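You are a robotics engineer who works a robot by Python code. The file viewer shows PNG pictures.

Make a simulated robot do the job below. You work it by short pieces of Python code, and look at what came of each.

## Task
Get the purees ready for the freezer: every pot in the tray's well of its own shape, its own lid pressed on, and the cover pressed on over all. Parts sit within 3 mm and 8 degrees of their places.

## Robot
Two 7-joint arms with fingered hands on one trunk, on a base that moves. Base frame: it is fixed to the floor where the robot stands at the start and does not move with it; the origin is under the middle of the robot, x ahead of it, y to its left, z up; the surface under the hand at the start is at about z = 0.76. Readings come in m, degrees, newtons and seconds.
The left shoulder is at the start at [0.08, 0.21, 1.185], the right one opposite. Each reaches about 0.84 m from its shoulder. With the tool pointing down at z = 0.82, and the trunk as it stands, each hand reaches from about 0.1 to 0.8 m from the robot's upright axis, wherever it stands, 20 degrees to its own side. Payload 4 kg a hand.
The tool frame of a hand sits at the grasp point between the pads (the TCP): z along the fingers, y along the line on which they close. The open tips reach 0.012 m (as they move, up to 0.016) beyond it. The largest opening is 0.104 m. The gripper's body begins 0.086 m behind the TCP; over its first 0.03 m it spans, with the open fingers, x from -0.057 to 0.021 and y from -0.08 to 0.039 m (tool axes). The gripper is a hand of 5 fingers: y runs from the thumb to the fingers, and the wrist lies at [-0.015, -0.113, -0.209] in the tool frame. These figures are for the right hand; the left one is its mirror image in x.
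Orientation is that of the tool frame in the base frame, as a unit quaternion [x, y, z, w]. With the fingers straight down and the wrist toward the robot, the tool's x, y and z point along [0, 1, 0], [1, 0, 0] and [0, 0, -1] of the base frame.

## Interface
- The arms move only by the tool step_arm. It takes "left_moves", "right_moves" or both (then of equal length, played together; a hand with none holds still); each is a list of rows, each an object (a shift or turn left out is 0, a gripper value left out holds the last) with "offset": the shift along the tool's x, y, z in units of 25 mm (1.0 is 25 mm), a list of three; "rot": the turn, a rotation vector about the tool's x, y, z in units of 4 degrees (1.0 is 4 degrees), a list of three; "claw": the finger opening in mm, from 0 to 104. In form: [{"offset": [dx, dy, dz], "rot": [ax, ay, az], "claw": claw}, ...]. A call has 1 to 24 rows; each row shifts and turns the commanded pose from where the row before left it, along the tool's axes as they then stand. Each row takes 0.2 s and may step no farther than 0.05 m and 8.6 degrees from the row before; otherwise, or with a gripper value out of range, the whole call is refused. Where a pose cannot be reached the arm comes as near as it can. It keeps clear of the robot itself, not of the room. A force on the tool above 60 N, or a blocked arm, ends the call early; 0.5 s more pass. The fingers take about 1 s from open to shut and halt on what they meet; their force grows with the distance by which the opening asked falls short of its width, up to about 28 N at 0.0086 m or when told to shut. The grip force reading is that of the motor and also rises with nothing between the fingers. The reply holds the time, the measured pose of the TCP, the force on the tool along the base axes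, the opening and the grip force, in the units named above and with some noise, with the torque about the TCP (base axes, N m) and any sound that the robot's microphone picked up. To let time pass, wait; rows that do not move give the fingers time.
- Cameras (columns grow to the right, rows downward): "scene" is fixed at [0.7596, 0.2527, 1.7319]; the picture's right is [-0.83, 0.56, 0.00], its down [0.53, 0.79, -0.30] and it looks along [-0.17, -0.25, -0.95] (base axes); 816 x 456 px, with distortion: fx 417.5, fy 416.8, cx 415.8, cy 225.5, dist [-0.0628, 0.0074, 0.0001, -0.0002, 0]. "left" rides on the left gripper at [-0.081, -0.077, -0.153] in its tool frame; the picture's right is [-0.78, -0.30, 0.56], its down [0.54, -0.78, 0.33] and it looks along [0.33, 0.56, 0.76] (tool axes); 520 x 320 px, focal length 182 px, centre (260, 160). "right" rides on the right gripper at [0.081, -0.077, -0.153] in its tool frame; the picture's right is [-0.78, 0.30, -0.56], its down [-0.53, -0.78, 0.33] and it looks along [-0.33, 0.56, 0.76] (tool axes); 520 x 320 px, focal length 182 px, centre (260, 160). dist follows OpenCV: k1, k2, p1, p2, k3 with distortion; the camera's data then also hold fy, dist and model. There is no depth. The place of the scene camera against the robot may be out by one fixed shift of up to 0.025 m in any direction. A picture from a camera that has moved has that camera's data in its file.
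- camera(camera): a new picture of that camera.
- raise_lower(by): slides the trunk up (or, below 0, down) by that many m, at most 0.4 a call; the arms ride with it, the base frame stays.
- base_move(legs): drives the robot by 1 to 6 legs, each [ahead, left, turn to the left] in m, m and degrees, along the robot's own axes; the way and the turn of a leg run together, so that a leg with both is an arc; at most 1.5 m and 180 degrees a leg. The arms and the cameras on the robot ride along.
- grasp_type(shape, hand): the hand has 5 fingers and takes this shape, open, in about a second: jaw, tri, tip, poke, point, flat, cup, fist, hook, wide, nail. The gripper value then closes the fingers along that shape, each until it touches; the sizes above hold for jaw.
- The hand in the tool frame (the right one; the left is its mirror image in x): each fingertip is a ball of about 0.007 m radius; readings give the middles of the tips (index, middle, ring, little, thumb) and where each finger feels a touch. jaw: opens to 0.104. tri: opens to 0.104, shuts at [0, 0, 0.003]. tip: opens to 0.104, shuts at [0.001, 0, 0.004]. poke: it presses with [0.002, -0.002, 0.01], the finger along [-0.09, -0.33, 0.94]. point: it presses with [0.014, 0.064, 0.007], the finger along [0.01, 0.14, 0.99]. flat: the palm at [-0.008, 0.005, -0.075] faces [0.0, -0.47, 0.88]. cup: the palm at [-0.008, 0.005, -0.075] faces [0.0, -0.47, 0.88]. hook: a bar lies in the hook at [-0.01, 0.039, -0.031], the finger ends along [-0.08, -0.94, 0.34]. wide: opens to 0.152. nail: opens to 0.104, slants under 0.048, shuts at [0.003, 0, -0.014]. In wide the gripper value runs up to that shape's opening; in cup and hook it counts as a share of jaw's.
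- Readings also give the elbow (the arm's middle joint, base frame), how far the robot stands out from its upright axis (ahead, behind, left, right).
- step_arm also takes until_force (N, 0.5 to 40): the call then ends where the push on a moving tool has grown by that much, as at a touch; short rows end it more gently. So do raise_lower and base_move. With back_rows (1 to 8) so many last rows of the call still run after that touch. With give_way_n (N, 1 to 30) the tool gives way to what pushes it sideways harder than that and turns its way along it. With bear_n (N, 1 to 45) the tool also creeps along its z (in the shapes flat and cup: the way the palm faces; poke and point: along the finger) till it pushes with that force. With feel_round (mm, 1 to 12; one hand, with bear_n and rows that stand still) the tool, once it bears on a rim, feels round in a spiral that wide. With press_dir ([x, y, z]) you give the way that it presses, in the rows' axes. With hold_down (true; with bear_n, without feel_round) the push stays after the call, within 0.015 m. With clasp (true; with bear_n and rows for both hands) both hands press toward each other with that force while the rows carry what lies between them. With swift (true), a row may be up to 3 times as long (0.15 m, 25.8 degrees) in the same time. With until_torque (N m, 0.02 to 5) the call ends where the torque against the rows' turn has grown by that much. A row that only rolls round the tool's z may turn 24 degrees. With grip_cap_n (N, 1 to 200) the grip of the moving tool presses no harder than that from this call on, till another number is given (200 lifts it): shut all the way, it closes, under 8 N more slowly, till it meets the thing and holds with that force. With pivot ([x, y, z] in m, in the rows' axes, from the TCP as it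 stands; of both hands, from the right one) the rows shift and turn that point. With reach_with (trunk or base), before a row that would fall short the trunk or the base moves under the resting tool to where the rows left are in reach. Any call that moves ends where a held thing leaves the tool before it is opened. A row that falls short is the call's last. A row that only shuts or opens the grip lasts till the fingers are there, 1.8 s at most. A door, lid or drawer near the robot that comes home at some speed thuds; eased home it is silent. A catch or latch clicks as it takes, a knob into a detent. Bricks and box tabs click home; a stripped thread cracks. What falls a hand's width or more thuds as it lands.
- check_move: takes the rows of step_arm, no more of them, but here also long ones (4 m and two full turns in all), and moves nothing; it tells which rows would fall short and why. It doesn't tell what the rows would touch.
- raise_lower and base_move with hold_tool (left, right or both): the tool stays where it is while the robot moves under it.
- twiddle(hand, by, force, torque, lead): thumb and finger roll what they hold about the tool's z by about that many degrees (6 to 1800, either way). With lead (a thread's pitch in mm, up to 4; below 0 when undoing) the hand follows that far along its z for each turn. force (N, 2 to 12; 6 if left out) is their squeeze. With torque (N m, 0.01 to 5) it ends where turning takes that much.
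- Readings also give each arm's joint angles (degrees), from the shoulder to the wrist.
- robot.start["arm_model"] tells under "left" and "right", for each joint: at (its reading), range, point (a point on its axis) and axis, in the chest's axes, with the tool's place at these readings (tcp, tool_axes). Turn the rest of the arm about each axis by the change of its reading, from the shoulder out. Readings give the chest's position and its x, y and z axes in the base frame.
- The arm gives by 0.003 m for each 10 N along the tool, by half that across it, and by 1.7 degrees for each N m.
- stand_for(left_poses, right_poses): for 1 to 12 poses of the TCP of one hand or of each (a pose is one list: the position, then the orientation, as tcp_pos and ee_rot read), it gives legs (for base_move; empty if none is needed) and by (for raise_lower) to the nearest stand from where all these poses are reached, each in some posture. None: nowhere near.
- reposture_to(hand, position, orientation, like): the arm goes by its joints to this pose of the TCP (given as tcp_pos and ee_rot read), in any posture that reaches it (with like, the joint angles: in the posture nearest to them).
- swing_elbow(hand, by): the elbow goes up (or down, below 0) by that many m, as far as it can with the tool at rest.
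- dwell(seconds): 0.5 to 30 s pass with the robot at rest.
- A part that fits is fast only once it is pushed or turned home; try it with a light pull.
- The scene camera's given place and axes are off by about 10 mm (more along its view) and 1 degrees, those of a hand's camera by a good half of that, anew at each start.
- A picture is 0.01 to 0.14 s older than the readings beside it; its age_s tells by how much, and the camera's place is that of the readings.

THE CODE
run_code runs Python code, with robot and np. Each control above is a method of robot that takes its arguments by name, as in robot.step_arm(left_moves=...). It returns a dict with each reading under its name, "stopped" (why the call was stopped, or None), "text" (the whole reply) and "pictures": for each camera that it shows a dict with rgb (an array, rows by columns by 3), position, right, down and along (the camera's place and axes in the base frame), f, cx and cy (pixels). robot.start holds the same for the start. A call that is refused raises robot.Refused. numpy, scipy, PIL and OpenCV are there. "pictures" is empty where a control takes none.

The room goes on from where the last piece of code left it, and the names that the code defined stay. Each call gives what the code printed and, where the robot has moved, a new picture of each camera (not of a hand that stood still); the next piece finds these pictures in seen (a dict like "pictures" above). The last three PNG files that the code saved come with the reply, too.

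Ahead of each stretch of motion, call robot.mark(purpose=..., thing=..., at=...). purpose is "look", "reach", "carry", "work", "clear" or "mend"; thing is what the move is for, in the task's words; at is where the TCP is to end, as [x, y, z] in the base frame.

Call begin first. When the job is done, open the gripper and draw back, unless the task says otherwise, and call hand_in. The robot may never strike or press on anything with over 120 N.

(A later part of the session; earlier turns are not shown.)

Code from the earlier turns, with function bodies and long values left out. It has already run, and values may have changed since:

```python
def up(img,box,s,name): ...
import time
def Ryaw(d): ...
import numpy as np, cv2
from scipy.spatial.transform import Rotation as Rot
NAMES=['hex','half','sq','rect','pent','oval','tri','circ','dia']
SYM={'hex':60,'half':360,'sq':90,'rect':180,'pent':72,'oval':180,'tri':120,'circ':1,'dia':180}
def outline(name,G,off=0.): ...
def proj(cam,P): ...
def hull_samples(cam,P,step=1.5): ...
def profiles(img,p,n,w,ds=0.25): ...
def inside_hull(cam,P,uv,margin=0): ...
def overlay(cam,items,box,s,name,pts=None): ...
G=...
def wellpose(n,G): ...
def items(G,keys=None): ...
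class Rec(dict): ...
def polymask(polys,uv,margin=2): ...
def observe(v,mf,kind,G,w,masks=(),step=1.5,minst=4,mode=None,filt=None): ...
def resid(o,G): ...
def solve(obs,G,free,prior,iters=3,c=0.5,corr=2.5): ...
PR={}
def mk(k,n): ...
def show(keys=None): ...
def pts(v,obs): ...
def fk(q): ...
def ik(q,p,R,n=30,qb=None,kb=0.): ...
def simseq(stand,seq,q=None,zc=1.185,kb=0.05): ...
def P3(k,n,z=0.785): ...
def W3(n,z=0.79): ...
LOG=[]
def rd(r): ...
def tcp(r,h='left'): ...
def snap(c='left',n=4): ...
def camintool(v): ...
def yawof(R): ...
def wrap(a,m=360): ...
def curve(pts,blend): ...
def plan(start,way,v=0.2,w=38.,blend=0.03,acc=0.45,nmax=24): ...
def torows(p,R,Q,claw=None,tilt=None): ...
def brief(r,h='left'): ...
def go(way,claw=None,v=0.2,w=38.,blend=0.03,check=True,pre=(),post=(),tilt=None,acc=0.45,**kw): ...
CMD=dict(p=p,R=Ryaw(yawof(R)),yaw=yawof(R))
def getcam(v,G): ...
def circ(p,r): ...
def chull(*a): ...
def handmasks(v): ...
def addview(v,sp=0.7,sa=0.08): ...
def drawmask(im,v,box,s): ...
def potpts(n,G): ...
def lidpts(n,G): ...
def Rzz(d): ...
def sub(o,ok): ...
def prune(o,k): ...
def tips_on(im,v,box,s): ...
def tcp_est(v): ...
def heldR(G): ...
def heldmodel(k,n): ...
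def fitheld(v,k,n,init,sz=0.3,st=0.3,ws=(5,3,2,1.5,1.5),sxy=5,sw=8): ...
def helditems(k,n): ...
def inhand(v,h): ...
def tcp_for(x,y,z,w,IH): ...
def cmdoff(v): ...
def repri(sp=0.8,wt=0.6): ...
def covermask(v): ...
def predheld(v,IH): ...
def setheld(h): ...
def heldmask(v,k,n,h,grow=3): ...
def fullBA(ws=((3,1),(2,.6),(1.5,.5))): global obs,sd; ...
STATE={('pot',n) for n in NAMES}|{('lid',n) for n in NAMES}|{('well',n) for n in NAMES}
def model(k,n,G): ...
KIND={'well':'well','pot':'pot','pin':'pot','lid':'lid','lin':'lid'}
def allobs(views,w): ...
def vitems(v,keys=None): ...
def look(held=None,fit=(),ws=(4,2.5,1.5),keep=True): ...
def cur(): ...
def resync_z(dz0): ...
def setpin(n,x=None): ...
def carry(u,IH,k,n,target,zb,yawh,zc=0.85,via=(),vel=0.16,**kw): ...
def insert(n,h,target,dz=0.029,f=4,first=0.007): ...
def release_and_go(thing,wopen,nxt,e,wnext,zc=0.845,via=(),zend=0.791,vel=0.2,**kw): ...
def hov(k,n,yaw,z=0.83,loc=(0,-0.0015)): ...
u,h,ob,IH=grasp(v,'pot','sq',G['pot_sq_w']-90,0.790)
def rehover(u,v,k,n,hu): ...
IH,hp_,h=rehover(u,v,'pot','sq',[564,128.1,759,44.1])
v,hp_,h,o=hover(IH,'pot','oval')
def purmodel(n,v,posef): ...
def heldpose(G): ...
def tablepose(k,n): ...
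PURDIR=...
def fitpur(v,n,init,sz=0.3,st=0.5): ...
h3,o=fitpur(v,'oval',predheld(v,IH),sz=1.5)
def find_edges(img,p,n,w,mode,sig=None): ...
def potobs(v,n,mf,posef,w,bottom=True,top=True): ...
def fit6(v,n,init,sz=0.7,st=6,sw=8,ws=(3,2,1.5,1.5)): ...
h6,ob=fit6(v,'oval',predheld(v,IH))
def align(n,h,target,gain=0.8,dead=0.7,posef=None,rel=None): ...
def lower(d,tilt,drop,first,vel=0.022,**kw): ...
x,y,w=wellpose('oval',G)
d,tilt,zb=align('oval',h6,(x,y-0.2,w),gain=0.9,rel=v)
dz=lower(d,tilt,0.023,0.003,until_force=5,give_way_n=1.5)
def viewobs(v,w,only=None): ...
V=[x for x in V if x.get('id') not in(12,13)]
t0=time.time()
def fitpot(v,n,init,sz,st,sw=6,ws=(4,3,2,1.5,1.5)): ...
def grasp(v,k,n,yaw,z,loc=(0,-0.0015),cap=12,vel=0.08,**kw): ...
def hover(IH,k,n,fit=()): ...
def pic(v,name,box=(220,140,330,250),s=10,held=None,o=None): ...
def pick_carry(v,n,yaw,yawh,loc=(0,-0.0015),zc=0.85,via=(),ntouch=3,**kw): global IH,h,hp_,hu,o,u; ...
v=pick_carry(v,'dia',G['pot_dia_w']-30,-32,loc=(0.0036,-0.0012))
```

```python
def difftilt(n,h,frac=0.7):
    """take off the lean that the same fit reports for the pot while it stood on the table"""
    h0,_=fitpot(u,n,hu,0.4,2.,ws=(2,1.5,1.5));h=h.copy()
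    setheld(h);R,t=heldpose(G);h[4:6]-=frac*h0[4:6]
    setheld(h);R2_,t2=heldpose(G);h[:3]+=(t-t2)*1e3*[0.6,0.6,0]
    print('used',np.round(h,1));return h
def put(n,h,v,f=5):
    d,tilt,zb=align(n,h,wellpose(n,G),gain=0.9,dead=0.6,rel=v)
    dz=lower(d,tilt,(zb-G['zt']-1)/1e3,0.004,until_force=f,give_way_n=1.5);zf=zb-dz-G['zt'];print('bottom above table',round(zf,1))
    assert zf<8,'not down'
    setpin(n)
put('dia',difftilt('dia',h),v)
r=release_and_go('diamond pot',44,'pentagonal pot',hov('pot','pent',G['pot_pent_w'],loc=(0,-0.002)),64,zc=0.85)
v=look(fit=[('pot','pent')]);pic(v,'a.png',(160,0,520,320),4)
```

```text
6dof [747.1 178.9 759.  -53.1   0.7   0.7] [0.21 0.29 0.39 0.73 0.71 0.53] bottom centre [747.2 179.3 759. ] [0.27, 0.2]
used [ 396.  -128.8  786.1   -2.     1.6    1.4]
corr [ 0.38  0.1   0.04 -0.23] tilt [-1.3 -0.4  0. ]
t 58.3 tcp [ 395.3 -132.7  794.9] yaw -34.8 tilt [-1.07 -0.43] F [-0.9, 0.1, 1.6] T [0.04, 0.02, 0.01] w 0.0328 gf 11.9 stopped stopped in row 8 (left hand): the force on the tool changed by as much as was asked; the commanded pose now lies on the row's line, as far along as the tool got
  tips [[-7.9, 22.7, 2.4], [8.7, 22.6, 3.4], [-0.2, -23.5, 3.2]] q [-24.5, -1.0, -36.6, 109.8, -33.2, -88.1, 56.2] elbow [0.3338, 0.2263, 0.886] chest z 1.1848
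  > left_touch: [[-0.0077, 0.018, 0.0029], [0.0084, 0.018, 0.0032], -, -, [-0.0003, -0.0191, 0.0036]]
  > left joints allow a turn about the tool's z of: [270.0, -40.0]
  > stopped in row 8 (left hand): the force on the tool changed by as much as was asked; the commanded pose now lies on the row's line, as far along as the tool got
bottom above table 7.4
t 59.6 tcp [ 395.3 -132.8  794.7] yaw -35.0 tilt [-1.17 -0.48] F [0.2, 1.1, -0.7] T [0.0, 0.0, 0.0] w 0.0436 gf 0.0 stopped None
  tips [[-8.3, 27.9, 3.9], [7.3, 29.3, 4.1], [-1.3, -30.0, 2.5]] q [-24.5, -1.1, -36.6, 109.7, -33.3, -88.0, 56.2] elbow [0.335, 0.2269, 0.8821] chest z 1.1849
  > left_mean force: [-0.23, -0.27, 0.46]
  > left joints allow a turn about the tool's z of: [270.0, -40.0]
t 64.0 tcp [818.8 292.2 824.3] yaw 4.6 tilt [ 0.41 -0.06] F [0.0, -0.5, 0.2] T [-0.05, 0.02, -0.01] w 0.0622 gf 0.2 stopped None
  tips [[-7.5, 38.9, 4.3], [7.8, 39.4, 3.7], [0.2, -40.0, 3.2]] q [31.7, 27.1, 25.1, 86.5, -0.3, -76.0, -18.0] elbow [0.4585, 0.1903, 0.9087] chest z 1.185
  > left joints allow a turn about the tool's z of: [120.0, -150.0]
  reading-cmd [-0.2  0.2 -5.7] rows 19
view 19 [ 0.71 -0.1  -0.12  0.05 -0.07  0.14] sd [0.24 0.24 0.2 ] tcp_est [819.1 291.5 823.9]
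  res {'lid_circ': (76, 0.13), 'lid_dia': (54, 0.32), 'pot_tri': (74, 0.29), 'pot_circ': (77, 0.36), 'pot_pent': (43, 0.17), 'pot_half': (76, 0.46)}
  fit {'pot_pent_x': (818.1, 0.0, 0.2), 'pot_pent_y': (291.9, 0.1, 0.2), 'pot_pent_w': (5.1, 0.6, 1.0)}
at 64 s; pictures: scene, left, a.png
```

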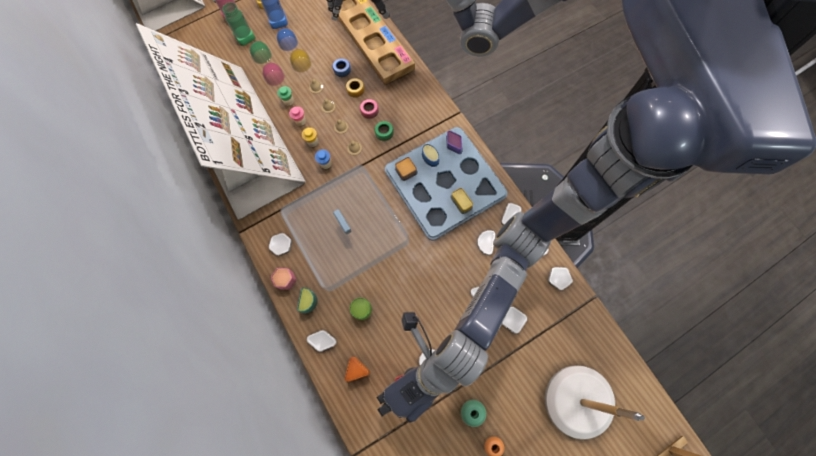

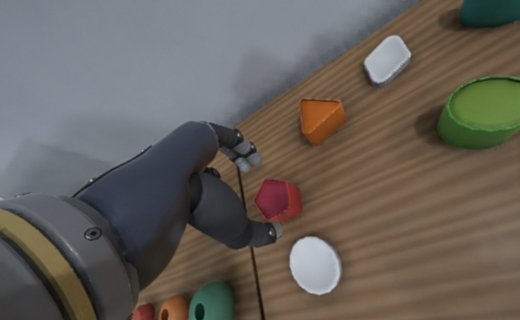

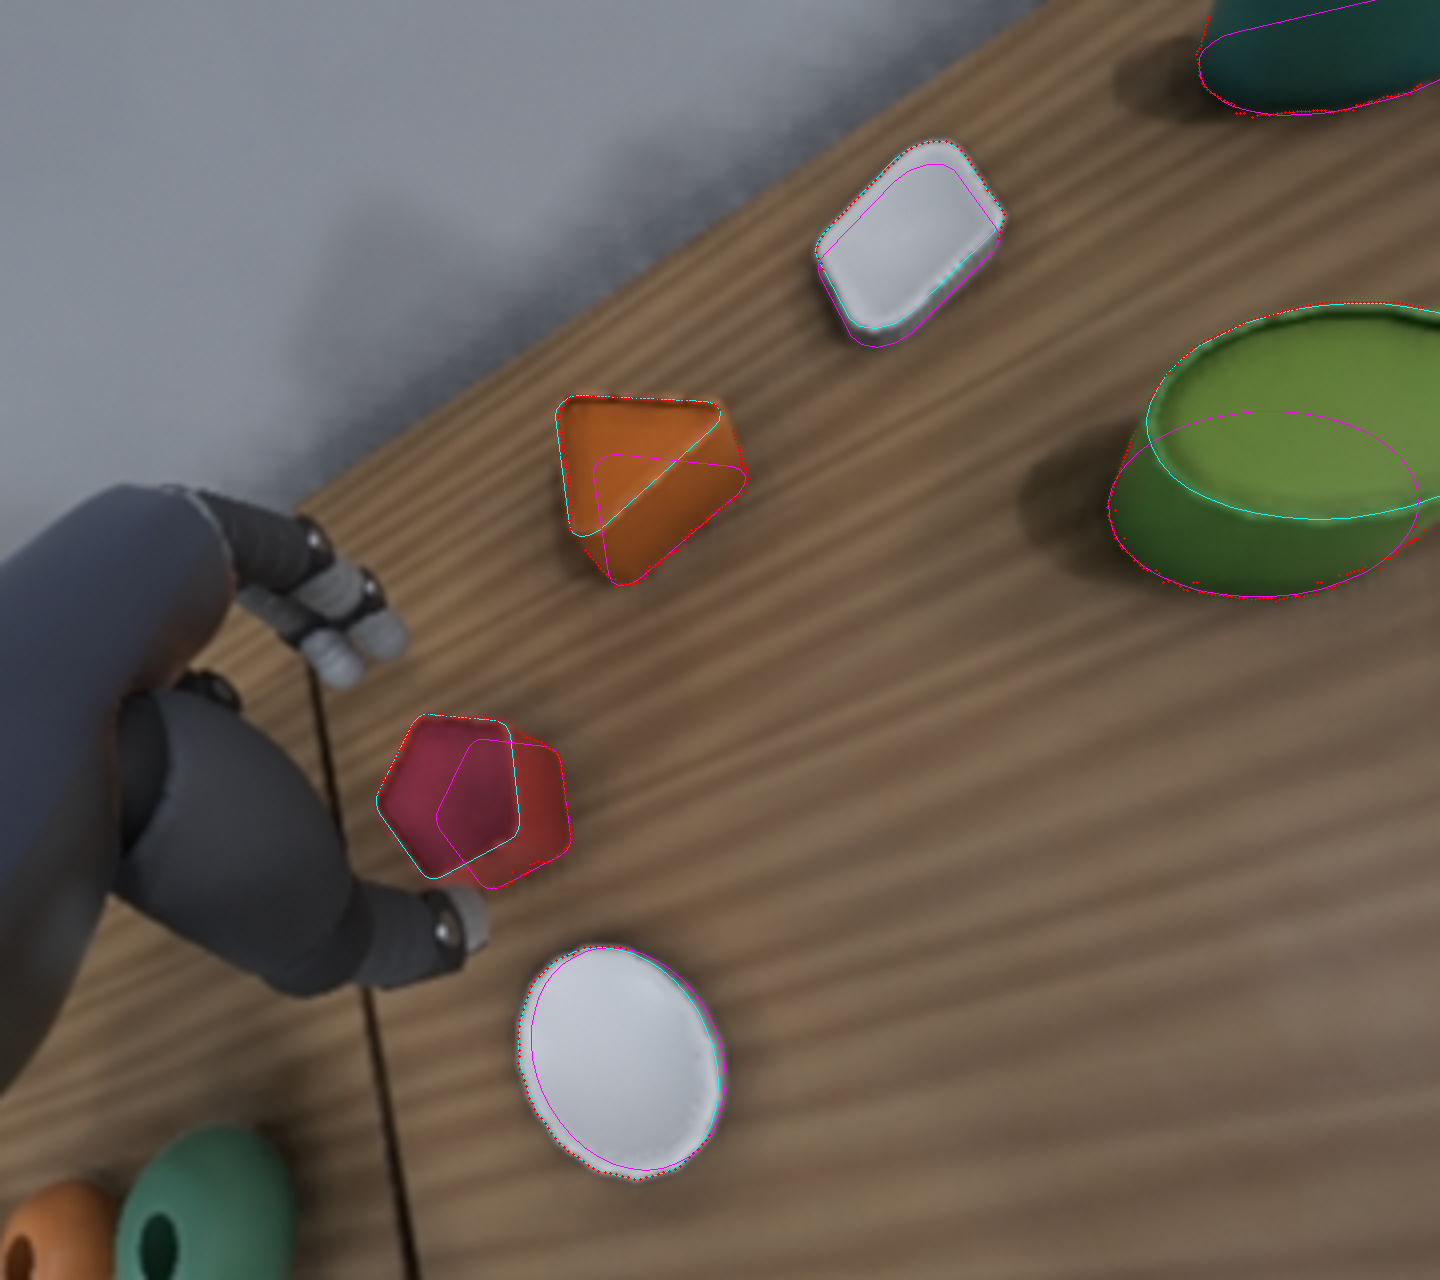

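```python
def sync(v): CMD['p']=tcp_est(v)[0].copy()
sync(v)
v=pick_carry(v,'pent',G['pot_pent_w'],-2,loc=(-0.0003,-0.0015))
```

```text
corr [  0.4   0.8 -33.9   0.5]
t 66.7 tcp [819.3 294.3 790.5] yaw 4.6 tilt [ 0.41 -0.06] F [-0.6, 0.0, -0.1] T [0.01, 0.0, 0.0] w 0.0404 gf 12.5 stopped None
  tips [[-9.0, 26.5, 3.8], [9.4, 26.0, 3.6], [-0.1, -28.0, 3.3]] q [31.7, 24.6, 25.5, 82.7, 0.9, -70.0, -18.6] elbow [0.4421, 0.1889, 0.9067] chest z 1.185
  > left_touch: [[-0.0052, 0.0226, 0.0036], [0.0052, 0.021, 0.0045], -, -, [0.0004, -0.0216, 0.0026]]
  > left joints allow a turn about the tool's z of: [110.0, -140.0]
  reading-cmd [-0.2  2.   0.5] rows 6
view 20 [ 0.56 -0.2  -1.91 -0.01 -0.    0.05] sd [0.24 0.22 0.16] tcp_est [819.4 293.3 790.2]
  res {'lid_circ': (84, 0.14), 'lid_dia': (58, 0.15), 'pot_tri': (82, 0.28), 'pot_circ': (58, 0.82)}
6dof [819.5 292.1 758.6   3.4   0.2   0.3] [0.27 0.24 0.37 1.15 0.47 0.47] bottom centre [819.4 292.2 758.6] [0.12, 0.31]
inhand [-1.2  0.3 31.6] -1.3
to [ 0.4705 -0.0587  0.8144 -0.7287]
t 71.2 tcp [472.2 -57.6 815.3] yaw -0.8 tilt [0. 0.] F [-0.3, 0.1, -1.1] T [-0.02, -0.01, 0.01] w 0.0376 gf 11.9 stopped None
  tips [[-9.2, 26.3, 4.3], [9.2, 23.9, 3.2], [-1.0, -28.2, 2.9]] q [-24.1, -0.8, -25.5, 114.7, -38.7, -105.3, 70.5] elbow [0.3319, 0.2243, 0.8818] chest z 1.1849
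  > left_touch: [[-0.0072, 0.0219, 0.0039], [0.0057, 0.0198, 0.0043], -, -, [-0.0008, -0.0233, 0.0033]]
  > left joints allow a turn about the tool's z of: [140.0, -10.0]
  reading-cmd [1.7 1.1 0.9] rows 21
view 21 [ 0.76  0.33 -0.2   0.08  0.04 -0.14] sd [0.19 0.17 0.1 ] tcp_est [471.9 -57.5 815.5]
  res {'pin_oval': (117, 0.42), 'well_circ': (107, 0.27), 'lid_oval': (7, 0.38), 'pin_sq': (79, 0.2), 'pin_dia': (158, 0.31), 'lid_dia': (15, 0.13), 'well_half': (32, 0.35), 'pot_tri': (44, 0.26), 'lid_half': (15, 0.57), 'pot_circ': (40, 0.16), 'well_tri': (94, 0.49), 'pot_hex': (26, 0.22), 'lid_rect': (21, 0.4), 'pot_half': (12, 0.1), 'pin_rect': (9, 0.78)}
pred [472.2 -58.7 783.9  -1.9   0.    0. ]
6dof [471.4 -59.8 784.1  -0.3   0.1   2.3] [0.43 0.47 0.38 1.25 1.35 1.32] bottom centre [470.2 -59.7 784.1] [0.15, 0.39]
well [470.7 -59.4  -2.2]
at 71 s; pictures: scene, left, a.png, b.png
```

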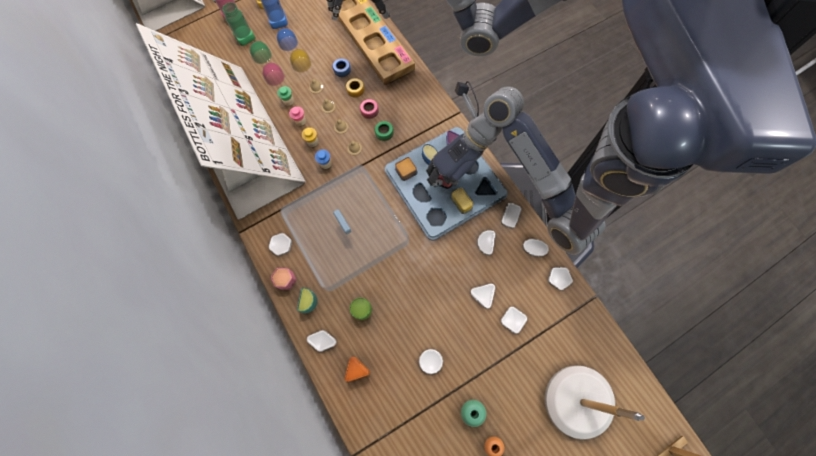

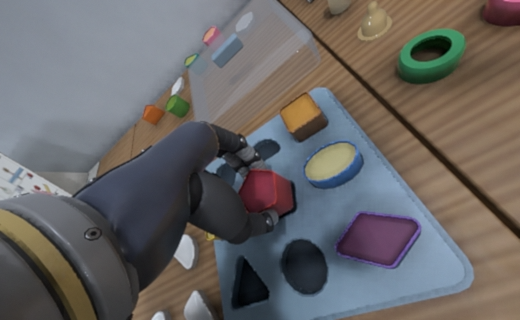

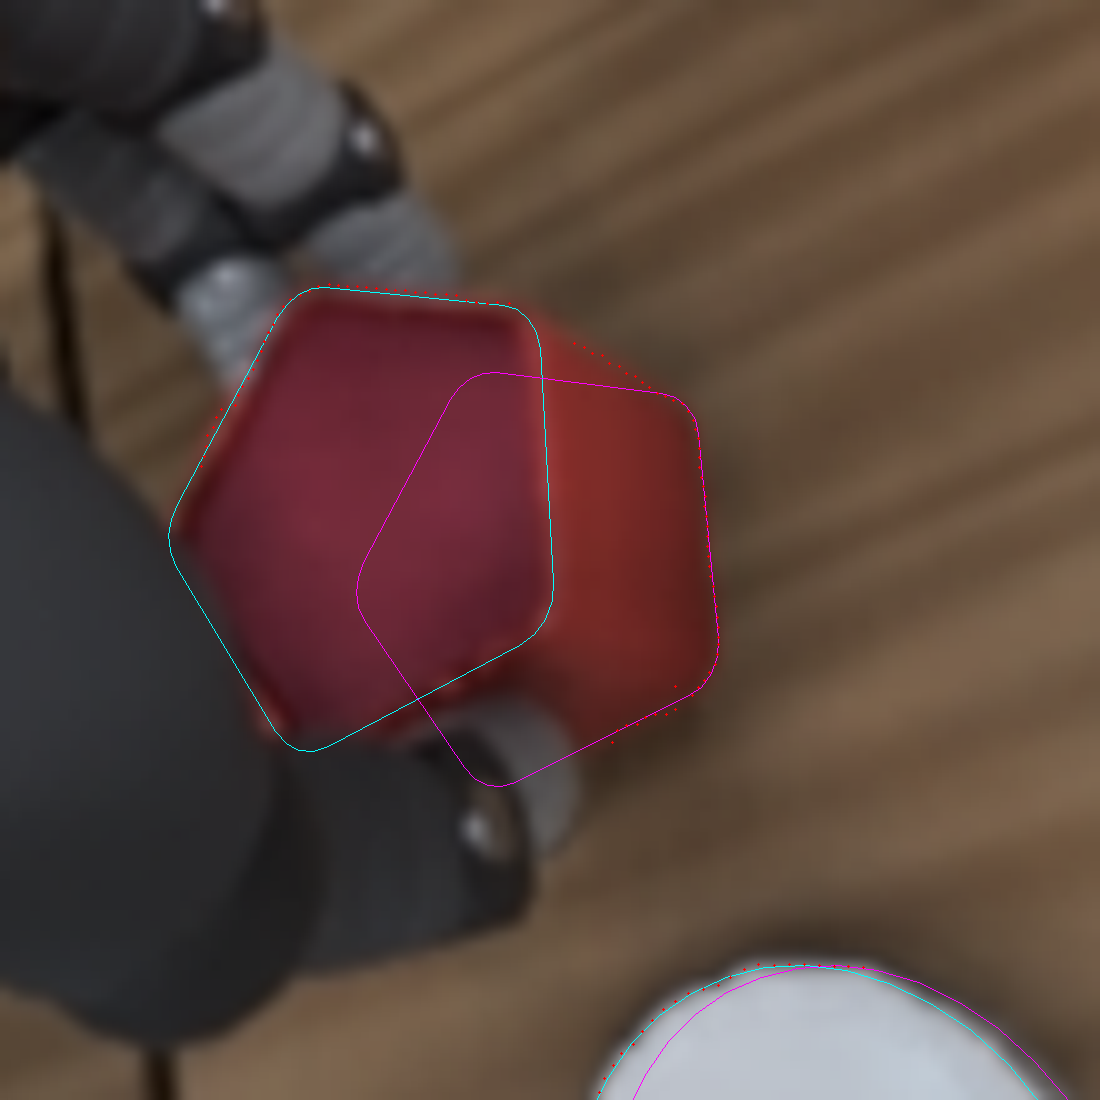

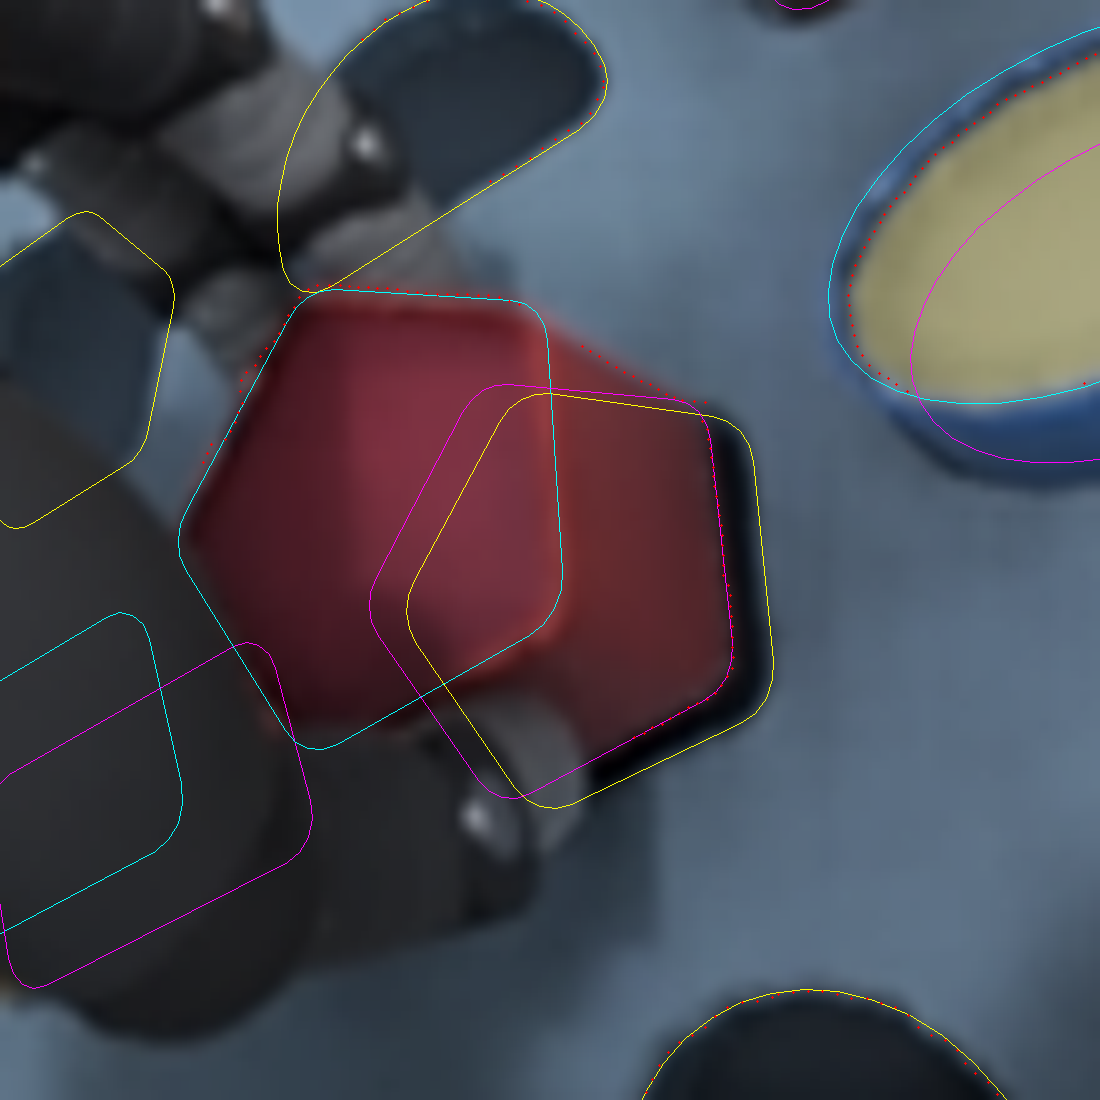

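```python
def refit(v,fit,ws=(2,1.5,1.5),extra=()):
    free=[f"v{v['id']}_{i}" for i in range(6)]+[f'{k}_{n}_{c}' for k,n in fit for c in 'xyw']+list(extra)
    for w in ws:
        ob=viewobs(v,w);s=solve(ob,G,free,PR,iters=2)
    v['obs']=ob
    print('view',np.round([G[k] for k in free[:6]],2),{f"{o['key'][0]}_{o['key'][1]}":(len(o['q']),round(float(np.median(np.abs(resid(o,G)))),2)) for o in ob})
    for k,n in fit:print(' ',k,n,np.round([G[f'{k}_{n}_{c}'] for c in 'xyw'],1),'vs well',np.round(np.array([G[f'{k}_{n}_{c}'] for c in 'xyw'])-wellpose(n,G),1),'sd',np.round([s[f'{k}_{n}_{c}'] for c in 'xyw'],2))
def pins(v): return [k for k in v['state'] if k[0]=='pin']
refit(v,pins(v))
def seat(v,n):
    x=[G[f'pin_{n}_{c}'] for c in 'xyw'];init=[x[0],x[1],G['zt']+G['zf'],x[2],0,0];setheld(init)
    pr={'h_x':(init[0],.7),'h_y':(init[1],.7),'h_z':(init[2],4),'h_w':(init[3],2),'h_a':(0,4),'h_b':(0,4)}
    for w in(2.5,1.5,1.5):
        ob=potobs(v,n,heldmodel('pot',n),heldpose,w,bottom=False);s=solve(ob,G,list(pr),pr)
    print('seat',n,'z over table %.1f±%.1f'%(G['h_z']-G['zt'],s['h_z']),'tilt',round(G['h_a'],1),round(G['h_b'],1),'±',round(s['h_a'],1))
for n in['dia','oval','sq']:seat(v,n)
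hp_=predheld(v,IH);h,o=fitpot(v,'pent',hp_,0.4,2.,ws=(3,2,1.5,1.5));print(np.round(hp_,1),np.round(wellpose('pent',G),1))
pic(v,'a.png',(200,70,480,320),6,held=('pot','pent'),o=o)
```

```text
view [ 2.22  0.39  0.99 -0.   -0.17  0.02] {'pin_oval': (136, 0.27), 'well_circ': (107, 0.2), 'lid_oval': (7, 0.23), 'pin_sq': (79, 0.27), 'pin_dia': (171, 0.37), 'lid_dia': (15, 0.05), 'well_half': (31, 0.43), 'pot_tri': (44, 0.25), 'lid_half': (15, 0.71), 'pot_circ': (41, 0.17), 'well_tri': (97, 0.31), 'pot_hex': (25, 0.52), 'lid_rect': (21, 0.45), 'pot_half': (14, 0.43), 'pin_rect': (10, 0.41)}
  pin oval [ 467.  -131.2   -0.6] vs well [-0.8 -0.1  1.6] sd [0.17 0.18 0.48]
  pin sq [ 538.7 -133.7   -2.4] vs well [-1.   0.3 -0.2] sd [0.4  0.27 0.97]
  pin dia [ 396.6 -128.6   -2.1] vs well [ 0.5 -0.2  0.1] sd [0.14 0.17 0.22]
  pin rect [474.4  13.   -2.1] vs well [1.1 0.6 0.1] sd [0.71 0.58 1.45]
seat dia z over table 9.8±0.3 tilt 1.3 -0.4 ± 1.8
seat oval z over table 6.6±0.7 tilt 0.0 -1.3 ± 2.1
seat sq z over table 4.4±0.9 tilt 0.7 -0.7 ± 1.7
6dof [471.6 -59.7 782.7  -0.3   0.2   2.4] [0.43 0.47 0.38 1.26 1.35 1.32] bottom centre [470.4 -59.6 782.7] [0.15, 0.4]
[472.4 -58.5 782.6  -1.9   0.    0. ] [470.7 -59.4  -2.2]
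at 71 s; pictures: a.png
```

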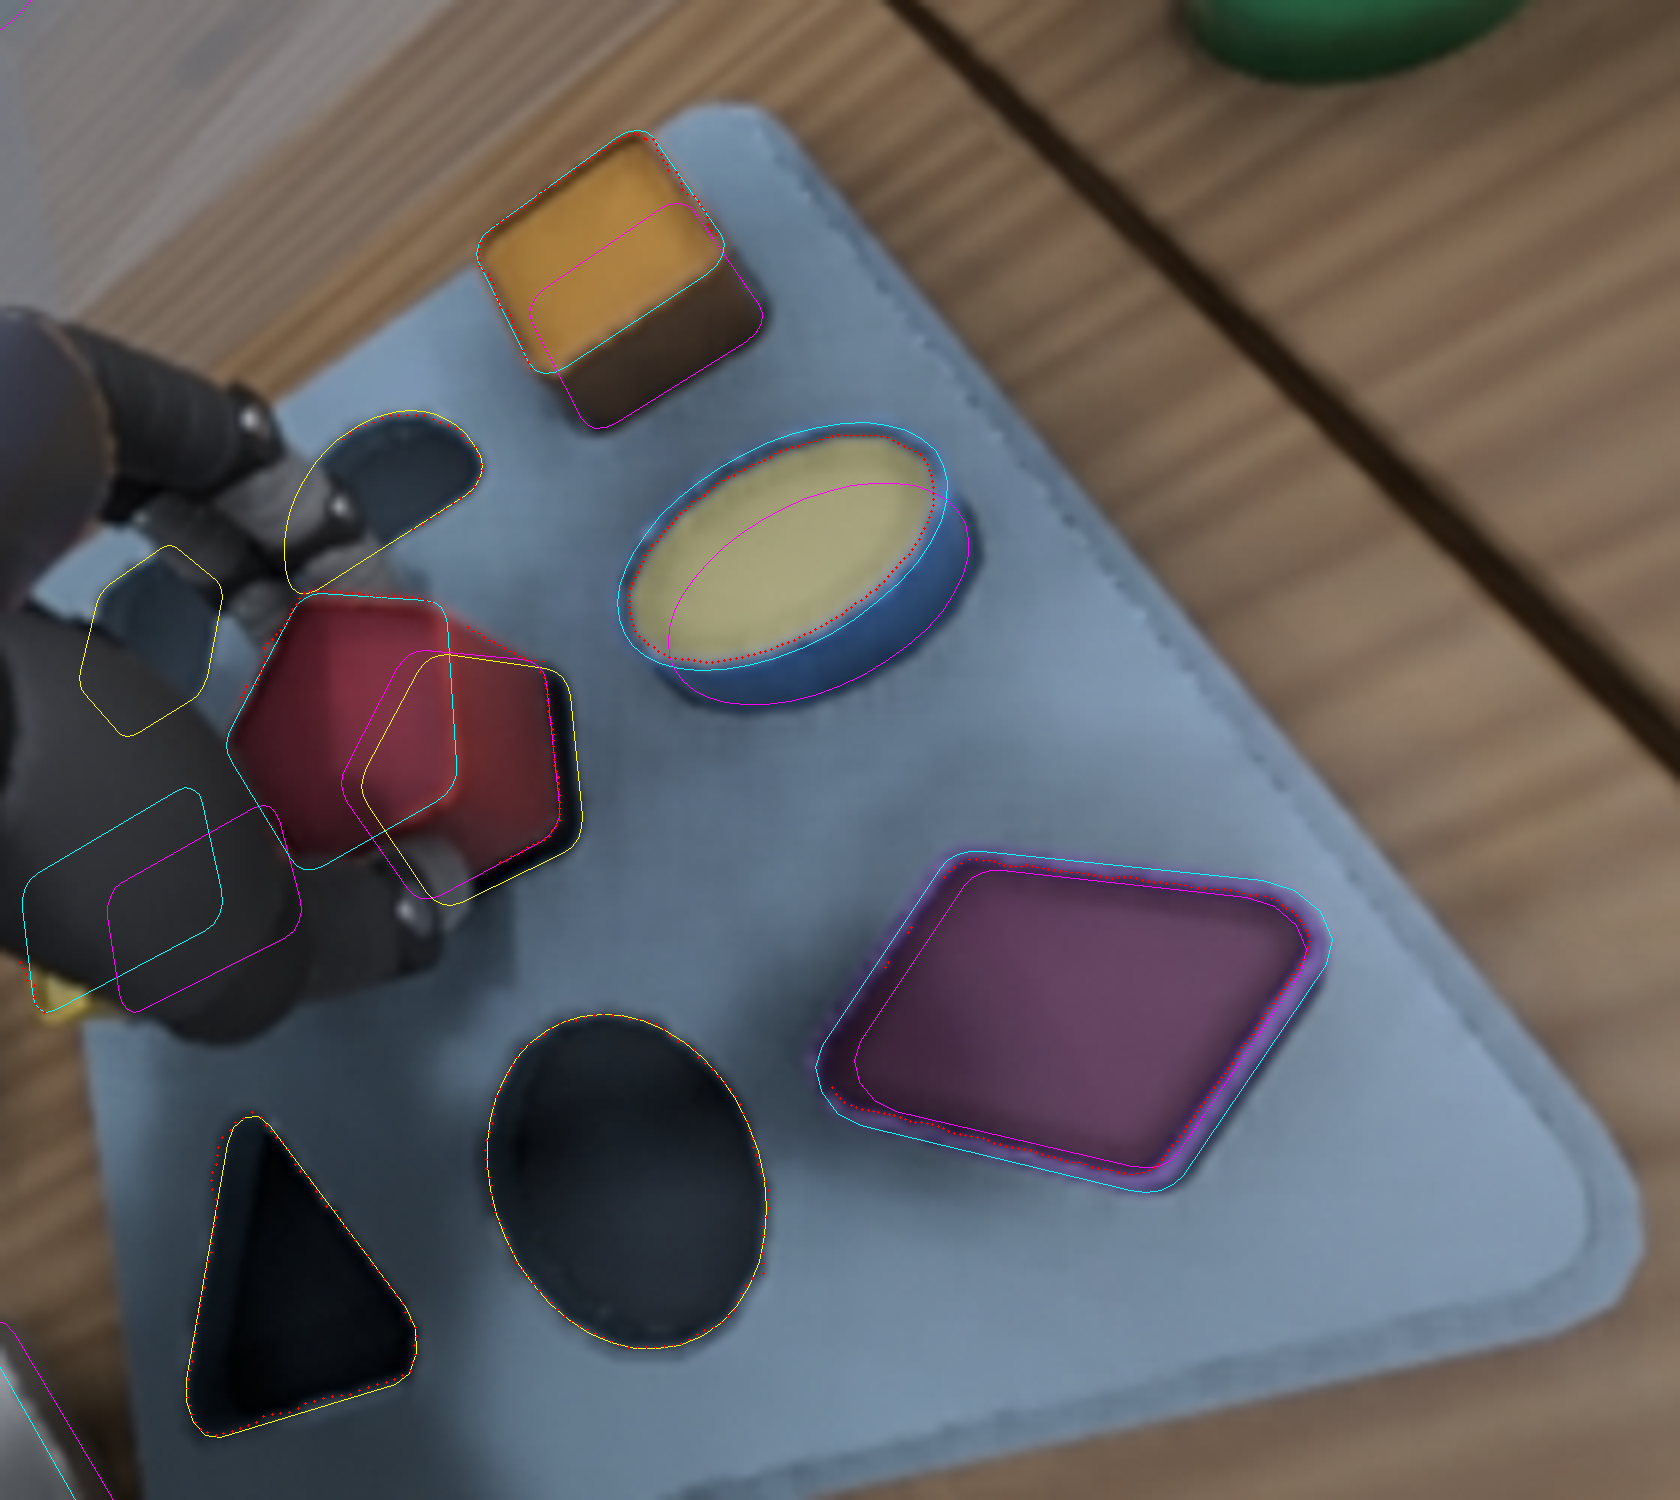

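```python
for n in PURDIR:
    G['wall_'+n]=1.8;PR['wall_'+n]=(1.8,0.7);G['pd_'+n]=0. if n=='dia' else 1.6;PR['pd_'+n]=(0.,0.3) if n=='dia' else (1.6,0.8)
def purmodel(n,v,posef):
    R,t=posef(G);o=outline(n,G,-G['wall_'+n]);E=np.roll(o,-1,0)-np.roll(o,1,0);nn=np.c_[E[:,1],-E[:,0]]
    c=R.T@(getcam(v,G)['position']-t)*1e3;near=np.sum(nn*(c[:2]-o),1)>0
    def f(G):
        R,t=posef(G);o=outline(n,G,-G['wall_'+n])
        return np.c_[o,G['hp']-G['pd_'+n]*(~near)]*1e-3@R.T+t
    return f
def repin():
    for n in NAMES:
        if f'pin_{n}_x' in G:
            for c,x in zip('xyw',wellpose(n,G)):PR[f'pin_{n}_{c}']=(float(x),0.7 if c!='w' else (0.1 if n=='circ' else 1.5))
repin();t0=time.time();fullBA(((2,.6),(1.5,.5)));repin();print(time.time()-t0)
SHOW=['tx','ty','tyaw','pitch','zt','ht','hp','zf','hl','dw','dl','tp','r']+[f'left{i}' for i in range(6)]
show(SHOW+[k for k in G if k.startswith(('wall_','pd_'))])
refit(v,pins(v))
for n in['dia','oval','sq']:seat(v,n)
def regrasp(n):
    global hu,IH
    solve(viewobs(u,1.5),G,[f"v{u['id']}_{i}" for i in range(6)],PR)
    hu,_=fitpot(u,n,[hu[0],hu[1],G['zt'],hu[3],0,0],0.4,0.5,ws=(2,1.5,1.5));IH=inhand(u,hu);IH['w']=wrap(IH['w'])
regrasp('pent')
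hp_=predheld(v,IH);h,o=fitpot(v,'pent',hp_,0.4,2.,ws=(3,2,1.5,1.5));print(np.round(hp_,1),np.round(wellpose('pent',G),1))
hd=difftilt('pent',h)
```

```text
9.646297693252563
tx=470.5±0.3, ty=-59.4±0.3, tyaw=-2.18±0.07, pitch=71.8±0.1, zt=758.9±2.2, ht=15.2±0.3, hp=36.2±0.2, zf=6.1±0.3, hl=8.3±0.3, dw=0.98±0.12, dl=3.3±0.1, tp=-0.58±0.11, r=5.6±0.1, left0=0.33±1.24, left1=2.83±0.81, left2=-0.18±1.70, left3=-0.22±0.05, left4=0.32±0.04, left5=-0.23±0.06, wall_oval=1.66±0.14, pd_oval=2.33±0.25, wall_half=1.75±0.42, pd_half=2.45±0.54, wall_hex=2.06±0.46, pd_hex=2.06±0.53, wall_dia=1.48±0.12, pd_dia=0.36±0.22
view [ 1.57 -0.04  0.47 -0.01 -0.06 -0.03] {'pin_oval': (137, 0.15), 'well_circ': (106, 0.2), 'lid_oval': (7, 0.23), 'pin_sq': (79, 0.23), 'pin_dia': (211, 0.14), 'lid_dia': (15, 0.1), 'well_half': (31, 0.19), 'pot_tri': (43, 0.17), 'lid_half': (15, 0.48), 'pot_circ': (41, 0.12), 'well_tri': (95, 0.28), 'pot_hex': (23, 0.18), 'lid_rect': (20, 0.25), 'pot_half': (12, 0.24), 'pin_rect': (10, 0.53)}
  pin oval [ 467.  -131.5   -0.5] vs well [-0.7 -0.3  1.7] sd [0.16 0.17 0.44]
  pin sq [ 538.5 -134.    -2.3] vs well [-1.1 -0.  -0.2] sd [0.36 0.25 0.94]
  pin dia [ 396.9 -128.6   -3. ] vs well [ 0.8 -0.2 -0.8] sd [0.13 0.15 0.16]
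  pin rect [473.2  12.4  -2.1] vs well [-0.   0.   0.1] sd [0.67 0.54 1.47]
seat dia z over table 6.3±0.3 tilt 1.0 -0.5 ± 1.8
seat oval z over table 6.3±0.7 tilt 0.2 -1.1 ± 2.1
seat sq z over table 5.5±0.9 tilt 0.7 -0.7 ± 1.7
6dof [819.6 292.8 758.9   3.6   0.2   0.3] [0.27 0.24 0.37 1.1  0.47 0.47] bottom centre [819.5 292.9 758.9] [0.12, 0.4]
6dof [471.5 -60.  783.9  -0.1   0.6   2.3] [0.43 0.47 0.38 1.25 1.33 1.34] bottom centre [470.3 -59.7 783.9] [0.13, 0.34]
[472.3 -58.7 783.7  -1.7   0.    0. ] [470.6 -59.5  -2.2]
6dof [819.8 292.6 758.9   4.1   1.1   1.3] [0.4  0.47 0.38 1.18 1.25 1.25] bottom centre [819.2 293.1 759. ] [0.13, 0.26]
used [471.2 -59.8 783.9  -0.1  -0.2   1.5]
at 71 s; pictures: none, as the robot has not moved
```

```python
put('pent',hd,v)
r=release_and_go('pentagonal pot',52,'round pot',hov('pot','circ',-25,z=0.832),63,zc=0.85)
v=look(fit=[('pot','circ')]);sync(v);pic(v,'a.png',(160,0,520,320),4)
```

```text
corr [-0.29  0.29  0.02 -2.04] tilt [-0.8  0.1 -0. ]
t 73.3 tcp [471.4 -57.2 795.2] yaw -2.4 tilt [-0.17 -0.16] F [0.4, -0.4, 0.5] T [0.0, -0.03, 0.03] w 0.0377 gf 11.9 stopped stopped in row 7 (left hand): the force on the tool changed by as much as was asked; the commanded pose now lies on the row's line, as far along as the tool got
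  tips [[-9.2, 26.3, 4.3], [9.2, 23.9, 3.2], [-1.0, -28.2, 2.9]] q [-23.7, -3.9, -25.0, 112.7, -39.1, -99.6, 71.3] elbow [0.3224, 0.2411, 0.8863] chest z 1.1848
  > left_touch: [[-0.0069, 0.0213, 0.0046], [0.0056, 0.0202, 0.0038], -, -, [0.0002, -0.0226, 0.0024]]
  > left joints allow a turn about the tool's z of: [140.0, -20.0]
  > stopped in row 7 (left hand): the force on the tool changed by as much as was asked; the commanded pose now lies on the row's line, as far along as the tool got
bottom above table 4.9
t 74.8 tcp [471.8 -57.9 793. ] yaw -2.4 tilt [-0.17 -0.16] F [-0.4, -0.4, -0.3] T [0.0, 0.05, 0.04] w 0.0523 gf 0.1 stopped None
  tips [[-7.9, 32.7, 3.2], [9.0, 32.9, 3.8], [0.0, -34.2, 2.9]] q [-23.7, -4.1, -24.9, 112.7, -39.2, -99.4, 71.3] elbow [0.3197, 0.241, 0.8859] chest z 1.1849
  > left_mean force: [0.12, -0.1, 0.37]
  > left joints allow a turn about the tool's z of: [140.0, -20.0]
t 78.0 tcp [814.5 104.3 829.2] yaw -24.8 tilt [ 0.12 -0.61] F [0.4, -0.3, 0.6] T [-0.01, 0.0, -0.01] w 0.0621 gf 0.0 stopped None
  tips [[-7.7, 37.9, 3.4], [9.3, 37.8, 3.7], [0.1, -39.0, 3.5]] q [21.1, 26.5, 12.1, 86.3, 9.0, -78.2, -22.1] elbow [0.4455, 0.1729, 0.9092] chest z 1.1845
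  > left joints allow a turn about the tool's z of: [120.0, -160.0]
  reading-cmd [ 1.1  5.3 -2.8] rows 14
view 22 [ 0.13 -0.22 -0.33  0.04  0.04  0.05] sd [0.36 0.36 0.28] tcp_est [815.  103.2 828.9]
  res {'lid_hex': (33, 0.35), 'lid_dia': (5, 0.19), 'pot_tri': (11, 0.2), 'pot_circ': (61, 0.64), 'pot_hex': (76, 0.21), 'pot_half': (79, 0.32)}
  fit {'pot_circ_x': (813.2, 0.1, 0.3), 'pot_circ_y': (99.8, 0.2, 0.3), 'pot_circ_w': (-0.0, -0.0, 0.1)}
at 78 s; pictures: scene, left, a.png
```

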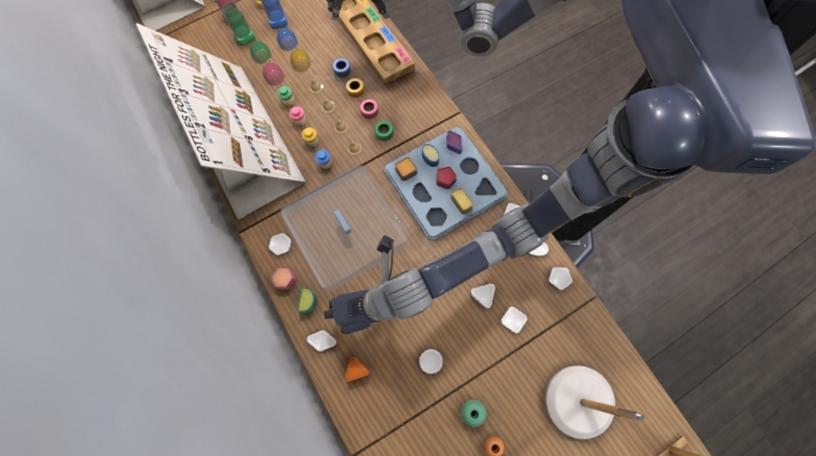

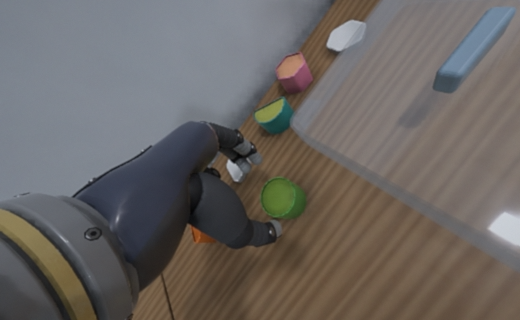

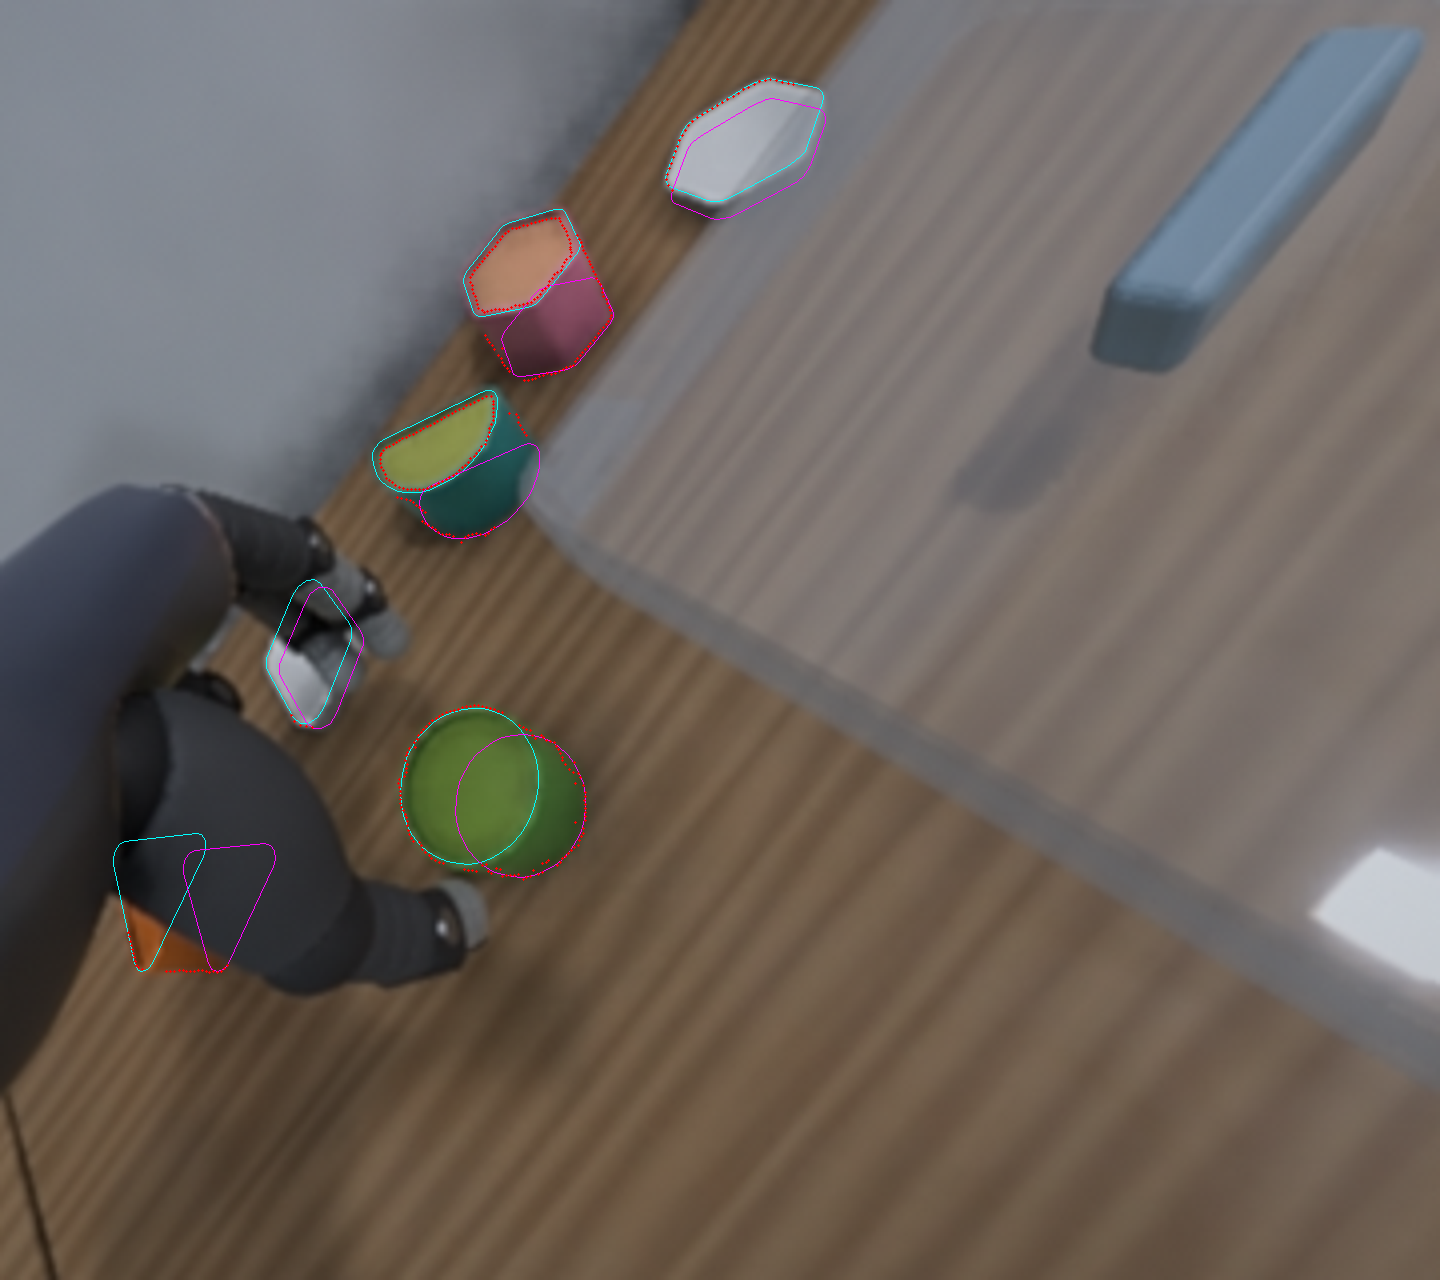

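```python
def sync(v):
    p,R=tcp_est(v);CMD['p']=p.copy();CMD['yaw']+=wrap(yawof(R)-CMD['yaw']);CMD['R']=R.copy()
sync(v)
v=pick_carry(v,'circ',-25,-47,loc=(-0.0003,-0.001))
refit(v,pins(v));hp_=predheld(v,IH);h,o=fitpot(v,'circ',hp_,0.4,2.,ws=(3,2,1.5,1.5));hd=difftilt('circ',h)
setheld(h);pic(v,'b.png',held=('pot','circ'),o=o)
```

```text
corr [ -0.8  -3.6 -38.9  -0.2]
t 81.0 tcp [814.7 100.  790.1] yaw -24.6 tilt [ 0.06 -0.1 ] F [-0.1, -0.4, 1.7] T [-0.05, -0.03, 0.02] w 0.0383 gf 11.8 stopped None
  tips [[-9.4, 27.0, 4.0], [8.4, 25.4, 3.8], [-0.3, -27.8, 2.9]] q [20.5, 23.3, 11.9, 82.5, 9.2, -71.0, -22.7] elbow [0.4333, 0.1726, 0.9037] chest z 1.1845
  > left_touch: [[-0.0078, 0.0222, 0.0043], [0.0065, 0.0233, 0.0035], -, -, [0.0005, -0.0227, 0.0028]]
  > left joints allow a turn about the tool's z of: [110.0, -150.0]
  reading-cmd [0.5 0.3 0.1] rows 6
view 23 [-0.19  0.5  -0.56 -0.05  0.04 -0.04] sd [0.33 0.34 0.3 ] tcp_est [814.2 100.  789.5]
  res {'lid_hex': (17, 0.21), 'pot_tri': (28, 0.48), 'pot_hex': (83, 0.2), 'pot_half': (85, 0.34)}
6dof [814.3  98.7 758.9   0.4   0.   -0.1] [0.31 0.21 0.38 0.1  0.45 0.49] bottom centre [814.3  98.7 758.9] [0.2, 0.32]
inhand [-1.   0.6 30.7] 25.0
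to [  0.3991  -0.0556   0.8141 -47.4078]
t 85.2 tcp [399.8 -56.3 814.5] yaw -46.9 tilt [-0.06 -0.15] F [-0.7, 0.4, -0.6] T [-0.02, 0.01, 0.01] w 0.0381 gf 11.9 stopped None
  tips [[-8.6, 25.9, 4.5], [8.4, 25.4, 3.8], [-0.3, -27.8, 2.9]] q [-17.8, -21.7, -29.6, 127.4, -29.4, -75.6, 29.6] elbow [0.2698, 0.3075, 0.9128] chest z 1.1849
  > left_touch: [[-0.0069, 0.0219, 0.0044], [0.0076, 0.021, 0.0042], -, -, [0.0001, -0.023, 0.003]]
  > left joints allow a turn about the tool's z of: [100.0, -40.0]
  reading-cmd [ 0.7 -0.7  0.4] rows 19
view 24 [-0.76 -1.06  1.39  0.06  0.01 -0.1 ] sd [0.26 0.3  0.27] tcp_est [400.2 -57.  814.3]
  res {'pin_oval': (46, 0.11), 'pin_sq': (10, 0.5), 'pin_dia': (112, 0.12), 'lid_half': (18, 0.57), 'well_tri': (76, 0.21), 'pot_hex': (18, 0.15), 'pin_rect': (27, 0.54)}
pred [399.9 -58.2 783.6 -22.1   0.    0. ]
6dof [398.6 -58.  783.7 -22.1   0.7   0.7] [0.58 0.29 0.38 0.1  0.99 1.61] bottom centre [398.4 -57.5 783.7] [0.2, 0.25]
well [398.8 -56.7  -2.2]
view [-0.58 -1.28  0.96  0.05  0.02 -0.06] {'pin_oval': (46, 0.17), 'pin_sq': (10, 0.15), 'pin_dia': (112, 0.1), 'lid_half': (18, 0.62), 'well_tri': (77, 0.2), 'pot_hex': (18, 0.24), 'pin_rect': (29, 0.44)}
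  pin oval [ 467.  -131.5   -1.6] vs well [-0.7 -0.4  0.6] sd [0.36 0.43 1.22]
  pin sq [ 539.6 -133.7   -2.3] vs well [ 0.   0.3 -0.1] sd [0.7  0.52 1.44]
  pin dia [ 396.6 -129.    -3. ] vs well [ 0.5 -0.5 -0.8] sd [0.26 0.32 0.43]
  pin pent [470.6 -59.5  -2.2] vs well [0. 0. 0.] sd [0.8 0.8 1.5]
  pin rect [472.8  12.5  -2.1] vs well [-0.4  0.1  0.1] sd [0.53 0.44 1.41]
6dof [398.2 -58.2 784.  -22.1   0.7   0.7] [0.58 0.29 0.38 0.1  0.99 1.61] bottom centre [398.  -57.7 784. ] [0.2, 0.25]
6dof [814.   98.7 758.9   0.4   0.2  -0.8] [0.55 0.37 0.38 0.1  0.99 1.56] bottom centre [814.4  98.8 758.9] [0.22, 0.22]
used [398.4 -58.2 784.  -22.1   0.6   1.3]
at 85 s; pictures: scene, left, a.png, b.png
```

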